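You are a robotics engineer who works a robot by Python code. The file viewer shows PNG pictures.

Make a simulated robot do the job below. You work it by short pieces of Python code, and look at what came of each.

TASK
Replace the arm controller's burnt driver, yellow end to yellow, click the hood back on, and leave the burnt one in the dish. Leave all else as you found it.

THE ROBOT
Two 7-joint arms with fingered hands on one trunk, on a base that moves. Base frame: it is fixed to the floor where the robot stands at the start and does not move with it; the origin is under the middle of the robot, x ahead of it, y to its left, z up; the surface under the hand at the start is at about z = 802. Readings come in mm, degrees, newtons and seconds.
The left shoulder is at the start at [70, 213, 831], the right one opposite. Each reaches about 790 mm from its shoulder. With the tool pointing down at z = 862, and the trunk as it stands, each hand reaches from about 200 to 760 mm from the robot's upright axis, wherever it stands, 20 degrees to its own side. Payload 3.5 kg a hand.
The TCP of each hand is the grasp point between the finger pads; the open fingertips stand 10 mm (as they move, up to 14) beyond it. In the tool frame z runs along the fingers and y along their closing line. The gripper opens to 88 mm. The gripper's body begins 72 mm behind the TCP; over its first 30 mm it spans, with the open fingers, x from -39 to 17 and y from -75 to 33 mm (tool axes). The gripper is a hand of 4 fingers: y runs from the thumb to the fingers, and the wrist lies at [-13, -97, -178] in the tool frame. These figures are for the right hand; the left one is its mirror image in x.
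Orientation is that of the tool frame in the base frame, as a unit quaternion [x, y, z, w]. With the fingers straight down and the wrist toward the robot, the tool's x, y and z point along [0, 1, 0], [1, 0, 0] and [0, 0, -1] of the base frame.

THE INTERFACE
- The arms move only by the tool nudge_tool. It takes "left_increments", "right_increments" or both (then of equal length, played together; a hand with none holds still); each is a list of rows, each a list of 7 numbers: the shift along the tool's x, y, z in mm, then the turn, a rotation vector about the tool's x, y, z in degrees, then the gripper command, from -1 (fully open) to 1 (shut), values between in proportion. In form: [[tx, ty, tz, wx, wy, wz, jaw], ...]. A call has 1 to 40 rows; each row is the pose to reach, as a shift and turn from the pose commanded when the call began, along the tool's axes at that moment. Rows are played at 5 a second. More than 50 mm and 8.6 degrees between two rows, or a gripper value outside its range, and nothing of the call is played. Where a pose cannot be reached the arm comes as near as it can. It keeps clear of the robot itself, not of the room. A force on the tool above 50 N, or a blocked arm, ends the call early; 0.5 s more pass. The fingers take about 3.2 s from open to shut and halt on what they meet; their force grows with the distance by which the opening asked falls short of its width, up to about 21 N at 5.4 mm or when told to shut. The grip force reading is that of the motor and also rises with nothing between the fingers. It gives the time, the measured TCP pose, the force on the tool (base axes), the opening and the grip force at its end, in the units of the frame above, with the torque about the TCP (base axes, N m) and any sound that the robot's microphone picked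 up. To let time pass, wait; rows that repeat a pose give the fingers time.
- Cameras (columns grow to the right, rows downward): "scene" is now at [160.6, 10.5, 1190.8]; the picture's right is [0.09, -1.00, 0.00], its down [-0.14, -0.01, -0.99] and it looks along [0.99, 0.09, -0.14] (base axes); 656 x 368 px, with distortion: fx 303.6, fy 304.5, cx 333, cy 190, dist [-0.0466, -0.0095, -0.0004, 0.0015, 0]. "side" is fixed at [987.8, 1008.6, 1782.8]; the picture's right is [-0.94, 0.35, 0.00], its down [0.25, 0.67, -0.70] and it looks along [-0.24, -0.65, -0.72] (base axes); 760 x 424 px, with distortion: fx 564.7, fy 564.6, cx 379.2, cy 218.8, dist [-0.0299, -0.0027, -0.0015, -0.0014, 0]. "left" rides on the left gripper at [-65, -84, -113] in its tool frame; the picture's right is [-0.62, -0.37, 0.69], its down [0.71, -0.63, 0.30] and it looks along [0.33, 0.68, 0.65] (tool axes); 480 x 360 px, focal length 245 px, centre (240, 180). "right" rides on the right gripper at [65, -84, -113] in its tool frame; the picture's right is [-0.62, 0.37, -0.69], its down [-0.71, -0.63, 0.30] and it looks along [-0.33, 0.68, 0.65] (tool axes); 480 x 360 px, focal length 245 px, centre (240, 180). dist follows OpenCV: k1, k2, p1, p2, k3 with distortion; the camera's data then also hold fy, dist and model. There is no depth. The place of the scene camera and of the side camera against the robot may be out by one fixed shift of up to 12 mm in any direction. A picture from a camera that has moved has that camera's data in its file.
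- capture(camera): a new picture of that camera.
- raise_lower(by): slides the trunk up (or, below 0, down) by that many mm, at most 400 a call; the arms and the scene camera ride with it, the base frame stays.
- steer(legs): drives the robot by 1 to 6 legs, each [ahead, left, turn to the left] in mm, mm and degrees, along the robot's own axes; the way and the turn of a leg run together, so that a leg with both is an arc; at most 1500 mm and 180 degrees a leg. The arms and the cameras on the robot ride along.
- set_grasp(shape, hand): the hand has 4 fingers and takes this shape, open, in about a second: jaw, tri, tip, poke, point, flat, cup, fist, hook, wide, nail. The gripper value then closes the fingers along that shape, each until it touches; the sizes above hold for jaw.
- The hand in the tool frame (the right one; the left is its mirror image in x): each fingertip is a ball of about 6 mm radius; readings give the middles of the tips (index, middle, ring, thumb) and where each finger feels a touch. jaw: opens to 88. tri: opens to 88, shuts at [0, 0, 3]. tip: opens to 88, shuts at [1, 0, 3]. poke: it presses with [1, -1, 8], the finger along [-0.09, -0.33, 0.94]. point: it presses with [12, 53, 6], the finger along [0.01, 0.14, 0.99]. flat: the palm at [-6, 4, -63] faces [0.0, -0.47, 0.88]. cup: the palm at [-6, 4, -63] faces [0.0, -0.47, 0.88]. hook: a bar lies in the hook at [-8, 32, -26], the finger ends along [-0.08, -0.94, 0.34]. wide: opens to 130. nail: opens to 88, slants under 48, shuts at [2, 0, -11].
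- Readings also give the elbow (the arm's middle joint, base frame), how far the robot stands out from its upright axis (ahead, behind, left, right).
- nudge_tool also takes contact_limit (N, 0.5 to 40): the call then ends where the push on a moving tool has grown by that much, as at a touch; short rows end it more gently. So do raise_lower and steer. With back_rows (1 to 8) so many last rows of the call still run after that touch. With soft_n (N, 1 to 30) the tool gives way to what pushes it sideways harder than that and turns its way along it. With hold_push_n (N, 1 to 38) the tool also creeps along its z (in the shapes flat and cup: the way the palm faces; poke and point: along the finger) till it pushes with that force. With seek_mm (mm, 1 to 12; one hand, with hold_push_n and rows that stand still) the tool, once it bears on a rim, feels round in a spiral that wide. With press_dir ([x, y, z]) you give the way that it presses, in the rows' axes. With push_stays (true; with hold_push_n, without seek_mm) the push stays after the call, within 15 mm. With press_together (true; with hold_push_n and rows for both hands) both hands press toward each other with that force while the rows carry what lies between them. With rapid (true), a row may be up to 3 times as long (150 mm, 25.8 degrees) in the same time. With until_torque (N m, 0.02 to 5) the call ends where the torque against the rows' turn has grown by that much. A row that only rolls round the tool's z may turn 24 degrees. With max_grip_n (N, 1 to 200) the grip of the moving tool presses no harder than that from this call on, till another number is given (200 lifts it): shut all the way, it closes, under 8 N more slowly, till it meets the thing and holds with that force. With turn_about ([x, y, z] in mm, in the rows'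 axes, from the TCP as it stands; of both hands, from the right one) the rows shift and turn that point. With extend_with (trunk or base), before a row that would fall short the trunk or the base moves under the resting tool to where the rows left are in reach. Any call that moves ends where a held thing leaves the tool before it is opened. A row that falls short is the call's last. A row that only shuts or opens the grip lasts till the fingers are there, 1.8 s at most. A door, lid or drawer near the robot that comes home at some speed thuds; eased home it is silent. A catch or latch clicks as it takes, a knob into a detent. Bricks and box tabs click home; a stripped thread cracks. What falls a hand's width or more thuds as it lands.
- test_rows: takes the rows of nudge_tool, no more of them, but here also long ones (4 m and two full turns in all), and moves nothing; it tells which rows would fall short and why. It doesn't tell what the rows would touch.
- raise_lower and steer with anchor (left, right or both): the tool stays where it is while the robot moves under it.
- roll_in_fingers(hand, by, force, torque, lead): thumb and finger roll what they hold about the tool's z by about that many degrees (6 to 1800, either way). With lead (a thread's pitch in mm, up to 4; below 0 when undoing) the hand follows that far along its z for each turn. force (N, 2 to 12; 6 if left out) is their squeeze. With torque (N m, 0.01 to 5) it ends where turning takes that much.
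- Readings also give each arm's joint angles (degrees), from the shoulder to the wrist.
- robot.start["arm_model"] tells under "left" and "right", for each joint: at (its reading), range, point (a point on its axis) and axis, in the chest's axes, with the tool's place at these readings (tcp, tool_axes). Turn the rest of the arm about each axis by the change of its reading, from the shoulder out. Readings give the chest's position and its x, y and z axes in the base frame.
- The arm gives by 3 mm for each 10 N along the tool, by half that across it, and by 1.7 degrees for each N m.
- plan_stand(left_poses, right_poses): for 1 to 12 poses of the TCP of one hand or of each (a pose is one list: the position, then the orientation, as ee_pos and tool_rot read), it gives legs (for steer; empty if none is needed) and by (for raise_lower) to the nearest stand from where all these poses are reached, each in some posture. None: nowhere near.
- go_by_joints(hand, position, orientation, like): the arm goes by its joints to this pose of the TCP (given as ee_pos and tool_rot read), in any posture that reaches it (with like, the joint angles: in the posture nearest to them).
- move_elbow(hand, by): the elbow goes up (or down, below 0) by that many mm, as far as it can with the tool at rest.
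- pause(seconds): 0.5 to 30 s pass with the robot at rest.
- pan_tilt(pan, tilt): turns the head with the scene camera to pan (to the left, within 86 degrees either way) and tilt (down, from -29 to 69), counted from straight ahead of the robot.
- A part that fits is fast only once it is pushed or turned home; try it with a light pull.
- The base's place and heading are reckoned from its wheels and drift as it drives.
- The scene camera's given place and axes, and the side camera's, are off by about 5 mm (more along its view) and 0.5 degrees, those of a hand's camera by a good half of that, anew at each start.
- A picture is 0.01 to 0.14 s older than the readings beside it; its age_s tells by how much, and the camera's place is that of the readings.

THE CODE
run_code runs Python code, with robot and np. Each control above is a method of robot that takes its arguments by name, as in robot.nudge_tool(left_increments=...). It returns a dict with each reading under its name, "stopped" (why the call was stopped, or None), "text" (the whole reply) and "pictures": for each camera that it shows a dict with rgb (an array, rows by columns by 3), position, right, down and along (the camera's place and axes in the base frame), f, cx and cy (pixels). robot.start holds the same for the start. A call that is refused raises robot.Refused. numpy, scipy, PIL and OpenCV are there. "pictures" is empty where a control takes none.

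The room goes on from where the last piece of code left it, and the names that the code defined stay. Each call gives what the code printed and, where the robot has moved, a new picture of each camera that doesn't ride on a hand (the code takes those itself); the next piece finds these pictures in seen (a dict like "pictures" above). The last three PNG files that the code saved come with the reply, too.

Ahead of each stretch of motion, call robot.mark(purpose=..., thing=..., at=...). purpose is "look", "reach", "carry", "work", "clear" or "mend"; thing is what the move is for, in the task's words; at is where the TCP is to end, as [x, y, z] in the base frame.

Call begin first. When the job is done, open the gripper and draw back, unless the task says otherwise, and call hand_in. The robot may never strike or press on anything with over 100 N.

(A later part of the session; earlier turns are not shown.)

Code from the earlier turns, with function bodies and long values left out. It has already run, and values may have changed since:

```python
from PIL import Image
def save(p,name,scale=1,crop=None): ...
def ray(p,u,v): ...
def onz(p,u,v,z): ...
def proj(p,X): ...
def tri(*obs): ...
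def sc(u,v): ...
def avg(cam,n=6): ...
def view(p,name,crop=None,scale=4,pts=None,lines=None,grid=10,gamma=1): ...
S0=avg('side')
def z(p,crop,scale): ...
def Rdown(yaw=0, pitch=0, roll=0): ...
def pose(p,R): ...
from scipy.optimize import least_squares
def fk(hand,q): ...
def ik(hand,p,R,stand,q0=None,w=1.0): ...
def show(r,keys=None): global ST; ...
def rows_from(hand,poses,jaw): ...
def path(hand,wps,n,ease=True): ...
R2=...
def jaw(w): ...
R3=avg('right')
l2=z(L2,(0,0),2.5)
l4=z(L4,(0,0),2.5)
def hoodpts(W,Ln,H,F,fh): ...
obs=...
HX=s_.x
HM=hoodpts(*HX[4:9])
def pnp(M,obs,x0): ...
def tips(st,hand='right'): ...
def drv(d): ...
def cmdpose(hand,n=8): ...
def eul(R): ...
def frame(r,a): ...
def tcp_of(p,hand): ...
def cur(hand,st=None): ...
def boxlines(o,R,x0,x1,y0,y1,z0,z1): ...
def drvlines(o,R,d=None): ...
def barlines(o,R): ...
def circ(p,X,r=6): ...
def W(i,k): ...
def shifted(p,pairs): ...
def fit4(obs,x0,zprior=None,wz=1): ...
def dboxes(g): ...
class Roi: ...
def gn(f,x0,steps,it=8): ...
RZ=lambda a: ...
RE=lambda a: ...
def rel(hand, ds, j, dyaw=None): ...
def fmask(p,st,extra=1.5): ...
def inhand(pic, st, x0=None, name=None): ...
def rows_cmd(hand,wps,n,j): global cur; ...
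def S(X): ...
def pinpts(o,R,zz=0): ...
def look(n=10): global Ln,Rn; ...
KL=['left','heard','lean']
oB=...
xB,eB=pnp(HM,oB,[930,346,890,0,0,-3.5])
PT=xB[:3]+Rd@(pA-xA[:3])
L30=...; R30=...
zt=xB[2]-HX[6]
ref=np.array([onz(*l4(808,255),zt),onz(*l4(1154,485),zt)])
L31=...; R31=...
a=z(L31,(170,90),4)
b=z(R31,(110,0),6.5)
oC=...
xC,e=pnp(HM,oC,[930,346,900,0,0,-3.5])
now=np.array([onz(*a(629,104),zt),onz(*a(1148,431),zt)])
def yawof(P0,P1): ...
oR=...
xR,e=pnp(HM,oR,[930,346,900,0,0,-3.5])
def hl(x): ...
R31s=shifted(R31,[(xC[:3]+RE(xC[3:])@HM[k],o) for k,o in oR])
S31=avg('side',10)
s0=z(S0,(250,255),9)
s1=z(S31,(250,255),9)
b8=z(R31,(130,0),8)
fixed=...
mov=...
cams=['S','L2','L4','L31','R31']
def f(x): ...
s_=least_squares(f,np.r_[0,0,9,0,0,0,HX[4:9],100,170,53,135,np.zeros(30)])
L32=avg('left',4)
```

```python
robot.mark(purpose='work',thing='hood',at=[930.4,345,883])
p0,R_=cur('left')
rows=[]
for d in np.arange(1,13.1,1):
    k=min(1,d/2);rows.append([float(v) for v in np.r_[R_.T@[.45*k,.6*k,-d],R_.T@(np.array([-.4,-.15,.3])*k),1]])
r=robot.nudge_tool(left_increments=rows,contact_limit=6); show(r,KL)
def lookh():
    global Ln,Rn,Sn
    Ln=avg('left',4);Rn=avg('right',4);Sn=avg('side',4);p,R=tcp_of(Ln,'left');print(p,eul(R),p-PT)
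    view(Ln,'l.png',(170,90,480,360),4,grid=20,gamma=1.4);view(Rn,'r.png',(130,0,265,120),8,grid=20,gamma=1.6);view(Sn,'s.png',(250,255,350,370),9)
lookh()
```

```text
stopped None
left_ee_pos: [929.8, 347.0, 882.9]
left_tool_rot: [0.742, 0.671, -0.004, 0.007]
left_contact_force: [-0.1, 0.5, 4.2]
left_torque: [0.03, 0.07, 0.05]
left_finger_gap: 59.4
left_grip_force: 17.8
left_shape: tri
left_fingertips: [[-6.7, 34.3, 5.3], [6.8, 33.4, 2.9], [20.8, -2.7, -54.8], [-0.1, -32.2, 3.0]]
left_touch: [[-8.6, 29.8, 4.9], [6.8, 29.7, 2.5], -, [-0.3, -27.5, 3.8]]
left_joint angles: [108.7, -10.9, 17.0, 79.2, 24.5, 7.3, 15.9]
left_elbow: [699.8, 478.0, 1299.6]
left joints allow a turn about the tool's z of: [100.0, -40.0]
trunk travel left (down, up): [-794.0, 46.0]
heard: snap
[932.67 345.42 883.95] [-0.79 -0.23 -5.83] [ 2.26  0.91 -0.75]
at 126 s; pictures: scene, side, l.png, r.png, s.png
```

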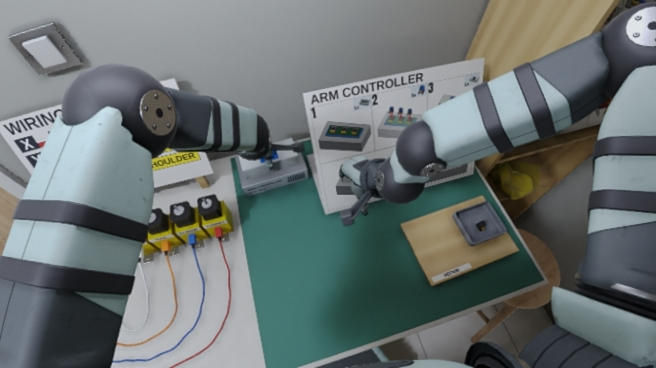

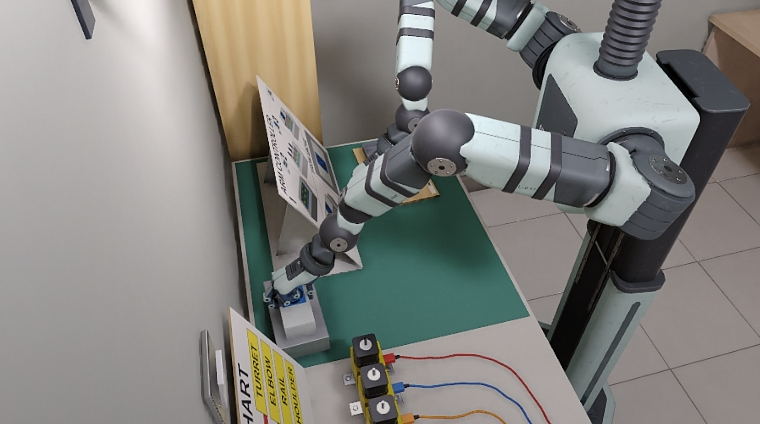

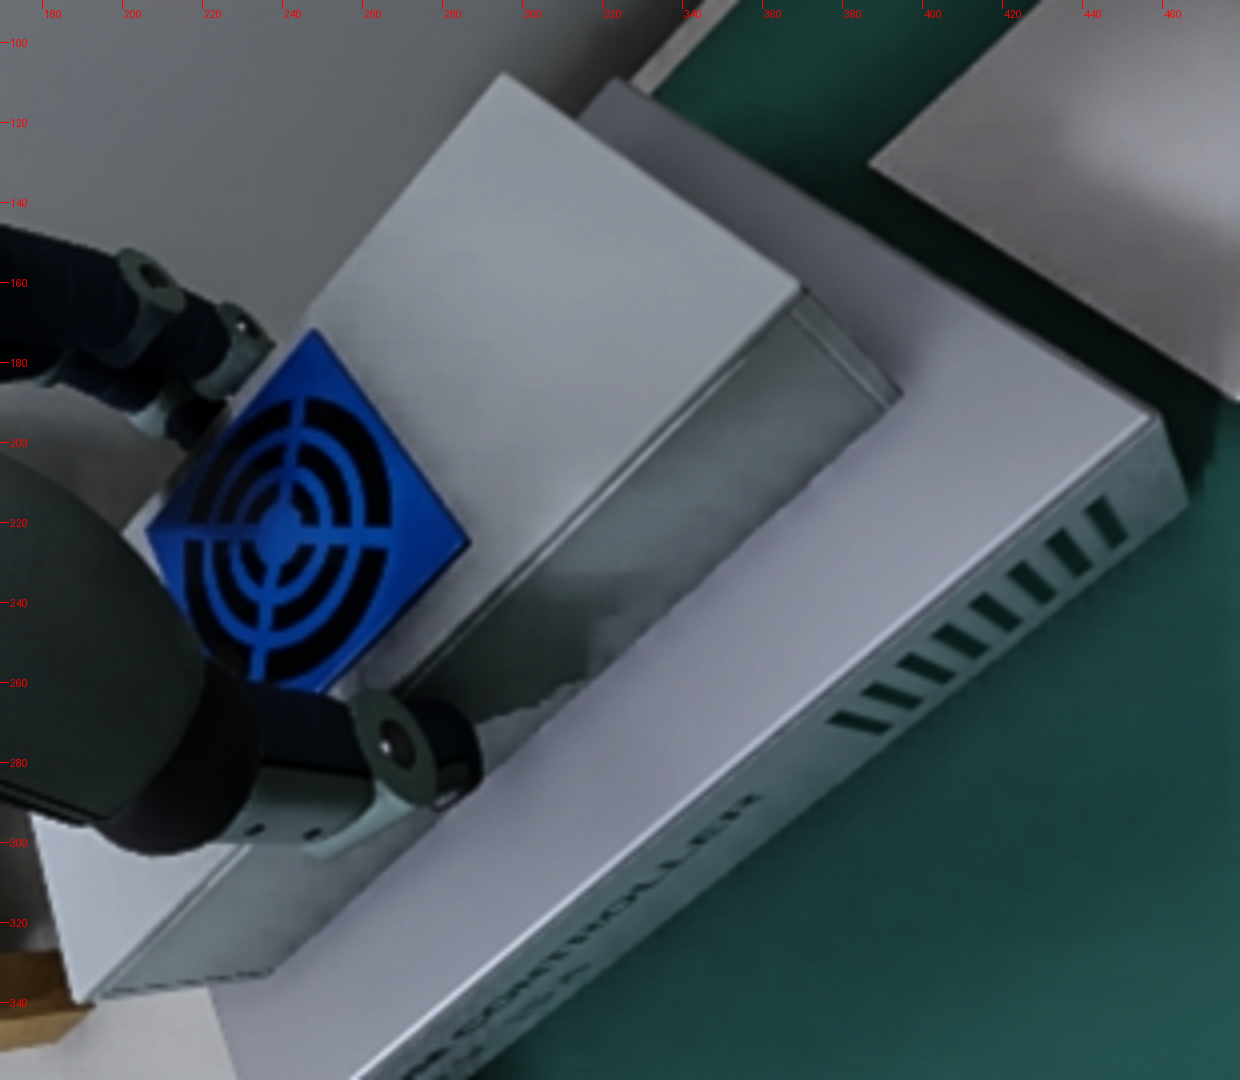

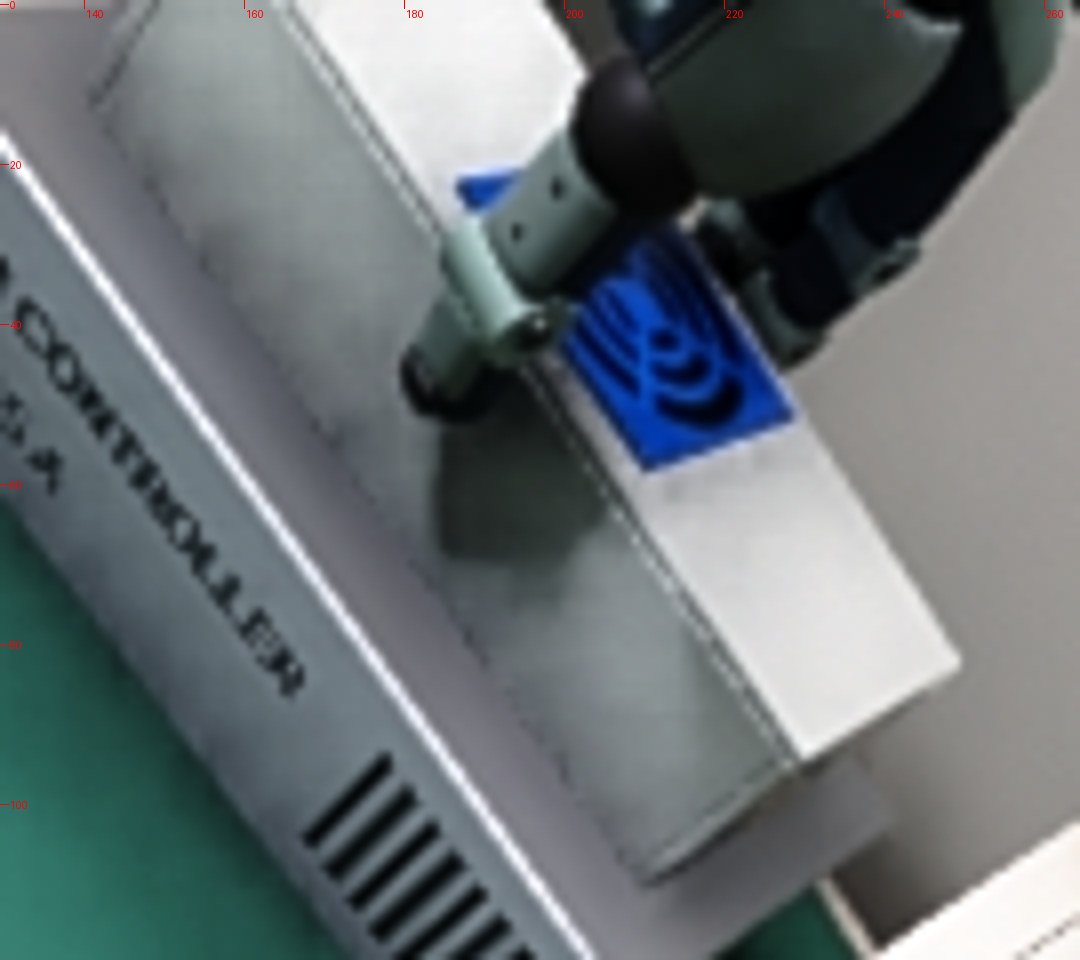

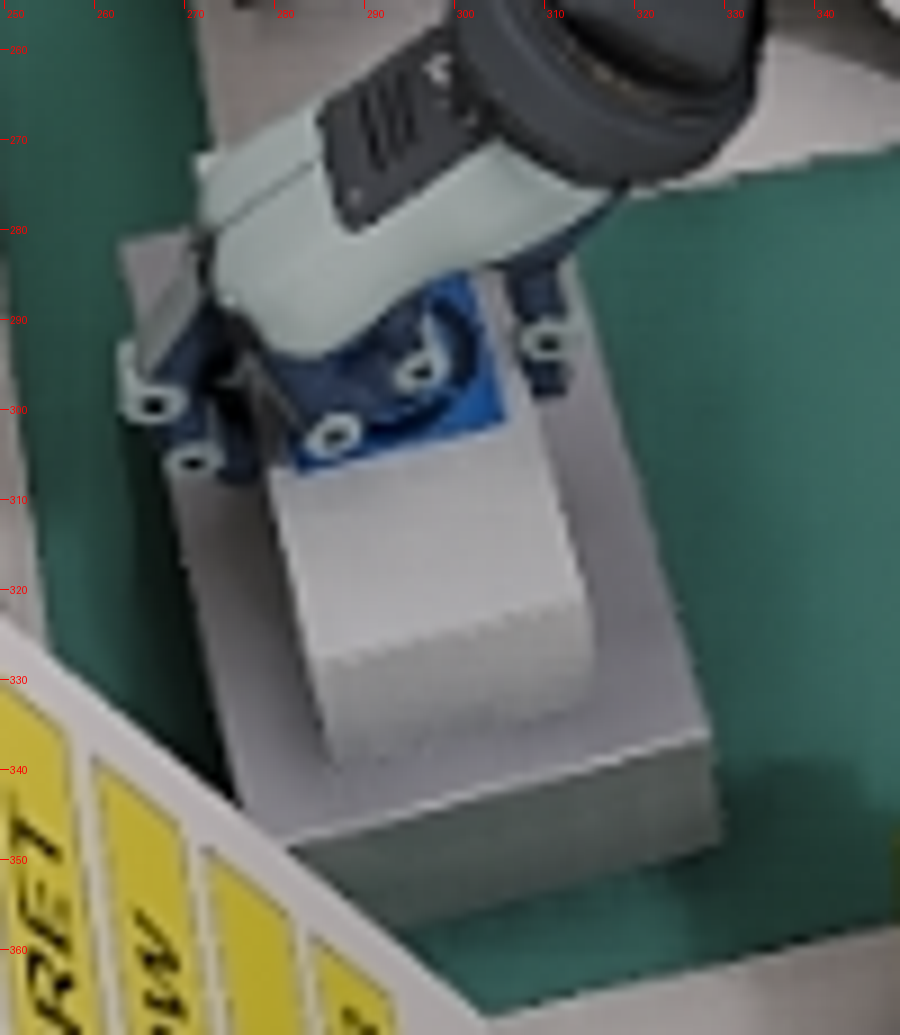

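```python
r=robot.nudge_tool(left_increments=rel('left',[[0,0,d] for d in (1.5,3,4.2,5,5,5,5)],1)); show(r,KL)
p,R=cur('left');print(p-PT)
```

```text
stopped None
left_ee_pos: [929.8, 346.0, 883.1]
left_tool_rot: [0.743, 0.669, -0.005, 0.005]
left_contact_force: [0.9, 0.8, -2.0]
left_mean force: [1.83, 0.26, -1.77]
left_torque: [-0.04, 0.03, -0.04]
left_finger_gap: 61.5
left_grip_force: 18.4
left_shape: tri
left_fingertips: [[-6.7, 34.3, 5.3], [6.8, 33.4, 2.9], [20.8, -2.7, -54.8], [-1.5, -31.5, 2.7]]
left_touch: [[-6.6, 31.8, 3.2], [6.9, 30.1, 3.2], -, [-1.2, -28.0, 2.3]]
left_joint angles: [109.2, -10.7, 17.1, 79.9, 24.4, 7.4, 15.8]
left_elbow: [698.3, 475.4, 1299.0]
left joints allow a turn about the tool's z of: [100.0, -40.0]
trunk travel left (down, up): [-794.0, 46.0]
[-0.58  1.59  1.39]
at 130 s; pictures: scene, side
```

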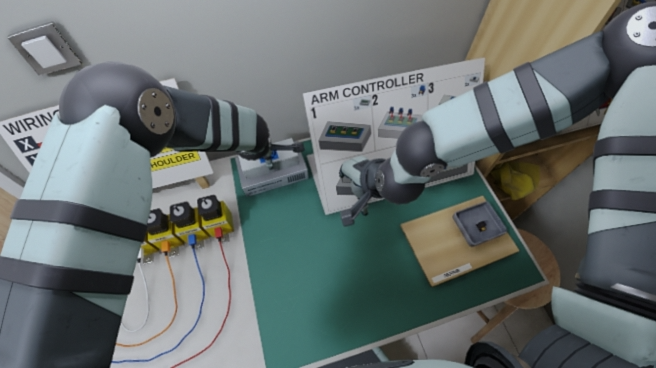

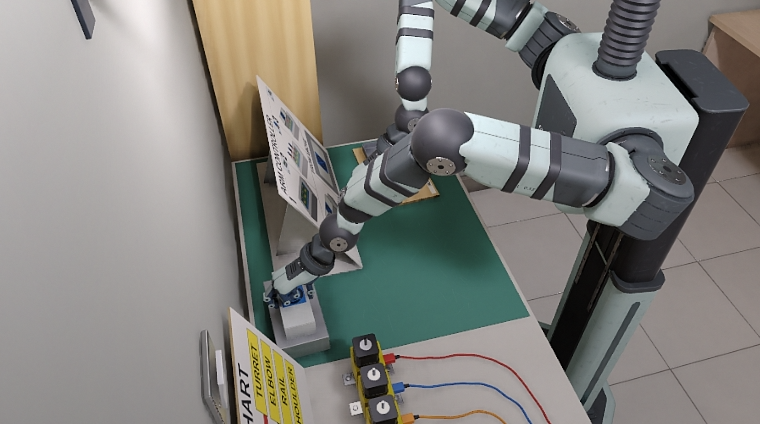

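```python
robot.mark(purpose='clear',thing='hood',at=[810,480,1010])
p0,R_=cur('left')
lr=[[0,0,1.2,0,0,0,1],[0,0,1.2,0,0,0,-1],[0,0,1.2,0,0,0,-1]]+rows_cmd('left',[(p0+[0,0,32],None),([895,385,975],None),([810,480,1010],Rdown(-8))],13,-1)
t=robot.test_rows(left_increments=lr)['text'];print(t)
if 'every row' in t:
    r=robot.nudge_tool(left_increments=lr); show(r)
    Sf=avg('side',8);Cf=avg('scene',8);Rf=avg('right',6)
    view(S0,'/tmp/a.png',(225,70,450,424),3,grid=0);view(Sf,'/tmp/b.png',(225,70,450,424),3,grid=0)
    Image.fromarray(np.hstack([np.array(Image.open('/tmp/%s.png'%k)) for k in 'ab'])).save('cmp.png')
    view(Cf,'c.png',(395,185,525,290),7);view(Rf,'r.png',(90,0,280,150),5,grid=20)
```

```text
every row is in reach
left fingertips at the last pose, as now bent (base frame): [[844.0, 468.0, 1005.0], [844.0, 482.0, 1007.0], [810.0, 501.0, 1065.0], [779.0, 483.0, 1007.0]]
stopped None
time: 137.2
left_ee_pos: [808.5, 480.0, 1009.9]
left_tool_rot: [0.753, 0.658, -0.003, -0.001]
left_contact_force: [0.1, -0.7, 0.3]
left_torque: [-0.01, 0.01, -0.01]
left_finger_gap: 81.7
left_grip_force: 0.0
left_shape: tri
left_fingertips: [[-6.6, 49.8, 1.9], [6.4, 49.2, 2.9], [21.0, -4.3, -47.0], [-0.2, -49.8, 0.4]]
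left_joint angles: [145.7, 5.8, 15.2, 132.1, 21.8, 21.0, 13.5]
left_elbow: [633.0, 581.1, 1456.6]
right_ee_pos: [721.7, 212.7, 950.0]
right_tool_rot: [0.683, 0.73, 0.0, -0.001]
right_contact_force: [-0.4, -0.1, -0.4]
right_torque: [0.0, 0.0, 0.01]
right_finger_gap: 80.9
right_grip_force: 0.0
right_shape: tip
right_fingertips: [[0.0, 48.0, 2.0], [-6.3, -2.6, -40.8], [-20.3, -5.9, -47.1], [-0.5, -49.8, 0.8]]
right_joint angles: [119.0, 26.2, 42.6, 128.3, 36.3, 33.3, -20.5]
right_elbow: [548.6, 26.6, 1346.1]
left joints allow a turn about the tool's z of: [210.0, -210.0]
trunk travel left (down, up): [-794.0, 46.0]
robot x, y, heading: [320.6, 424.3, -14.7]
stands out: [520.0, 265.0, 293.0, 398.0]
chest position: [324.4, 420.5, 1231.9]
chest axes: [[0.9667, -0.2557, -0.0029], [0.2557, 0.9668, 0.0001], [0.0028, -0.0008, 1.0]]
head pan, tilt: [-8.1, 60.0]
stops so far: 1
at 142 s; pictures: scene, side, cmp.png, c.png, r.png
```

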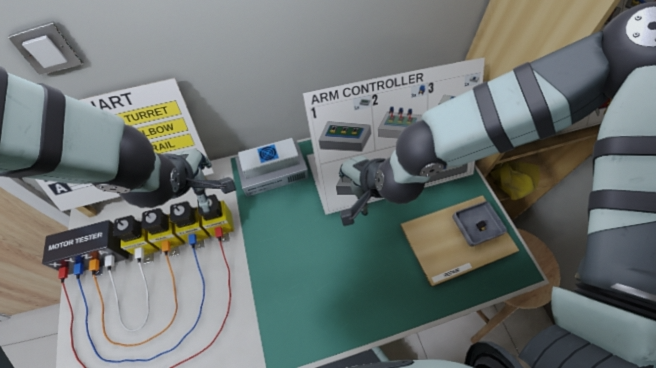

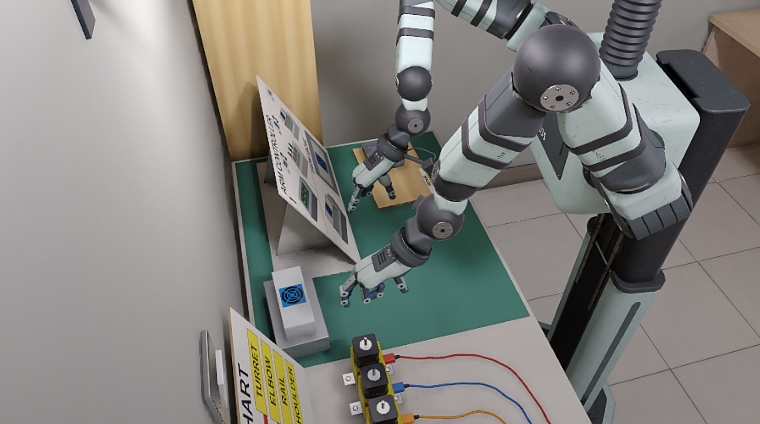

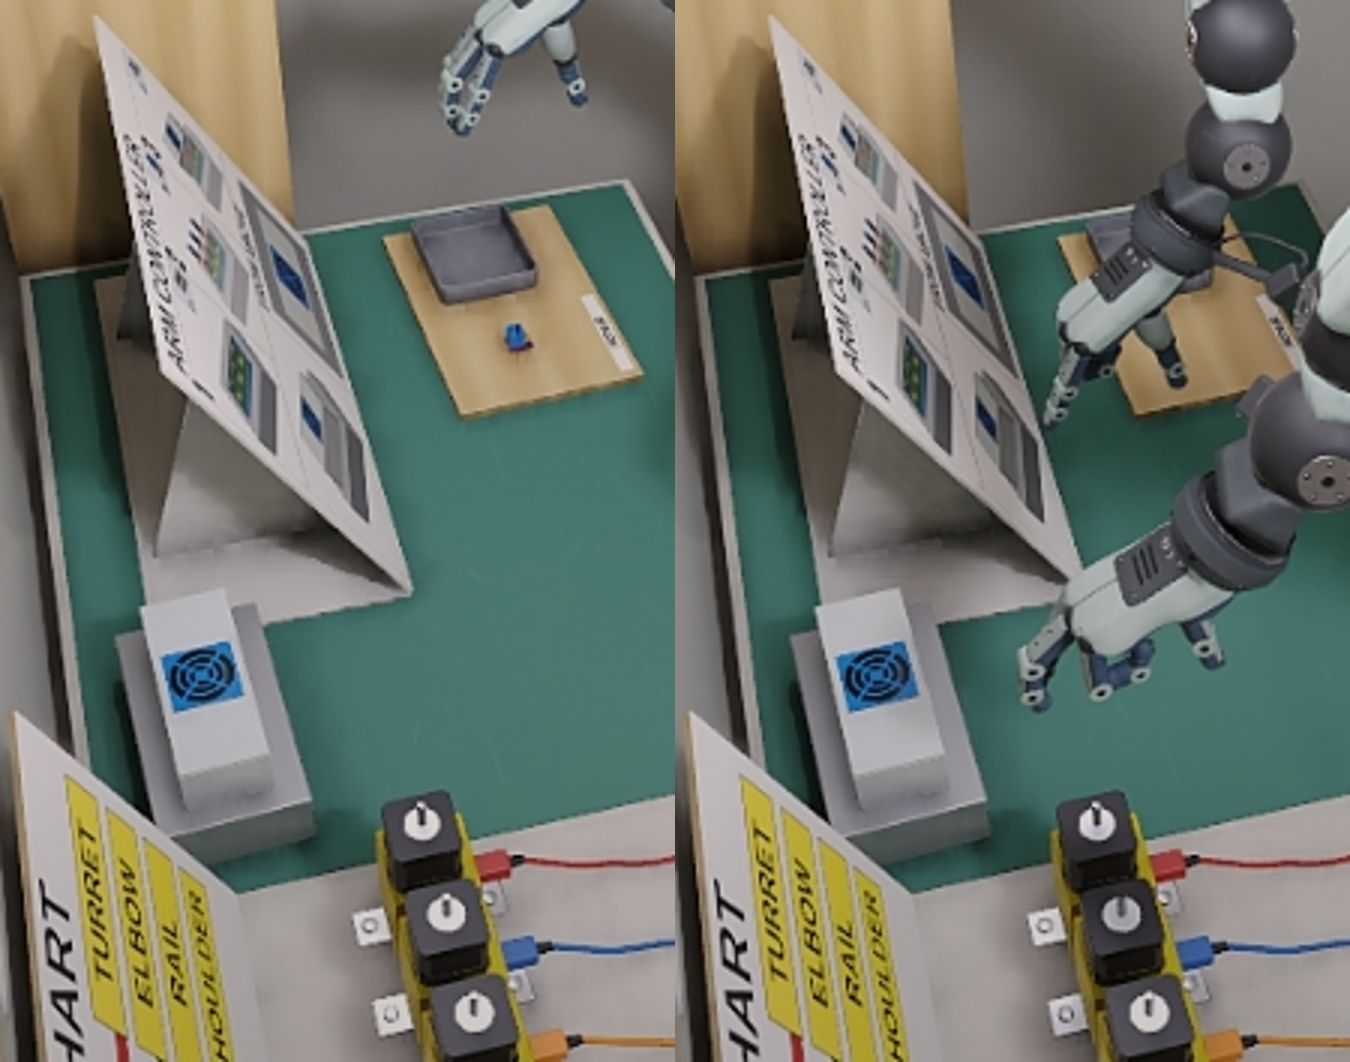

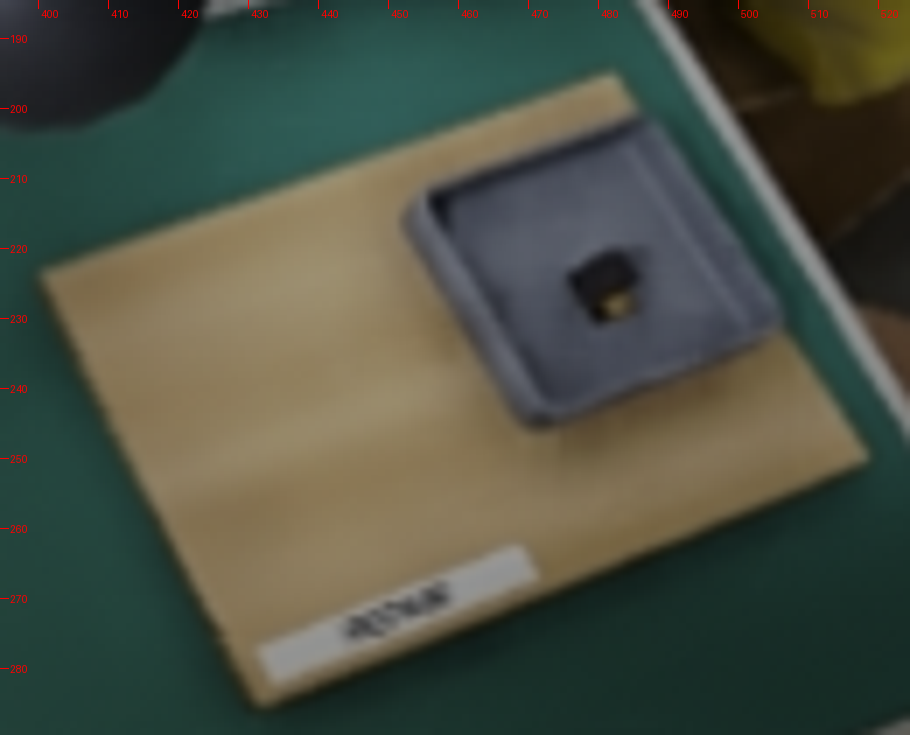

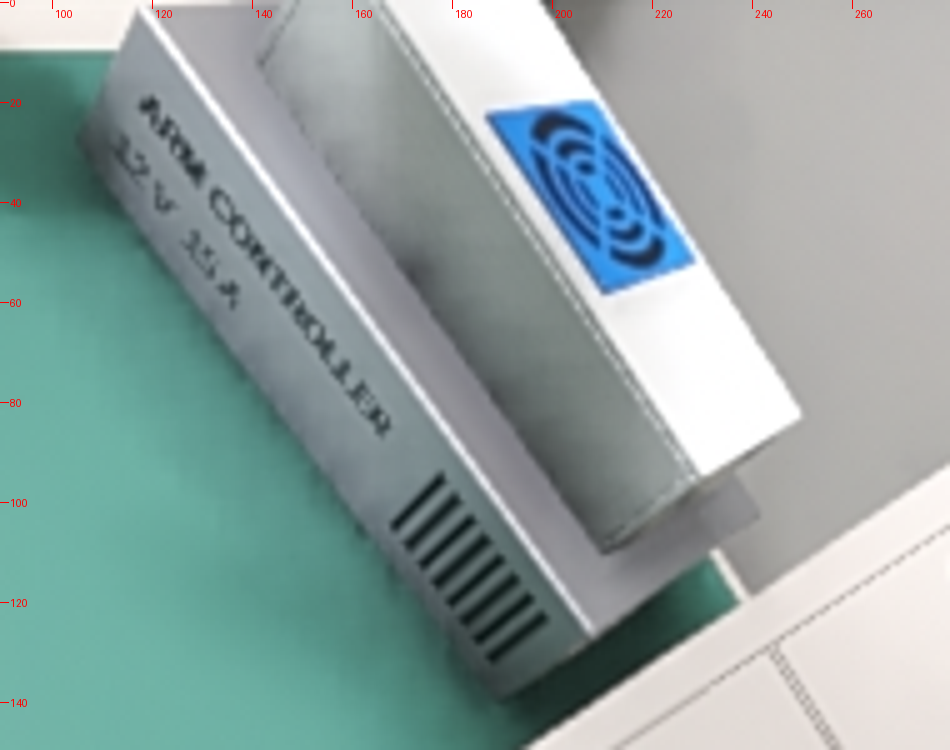

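Request:
hand_in()

```text
Handed in.
```

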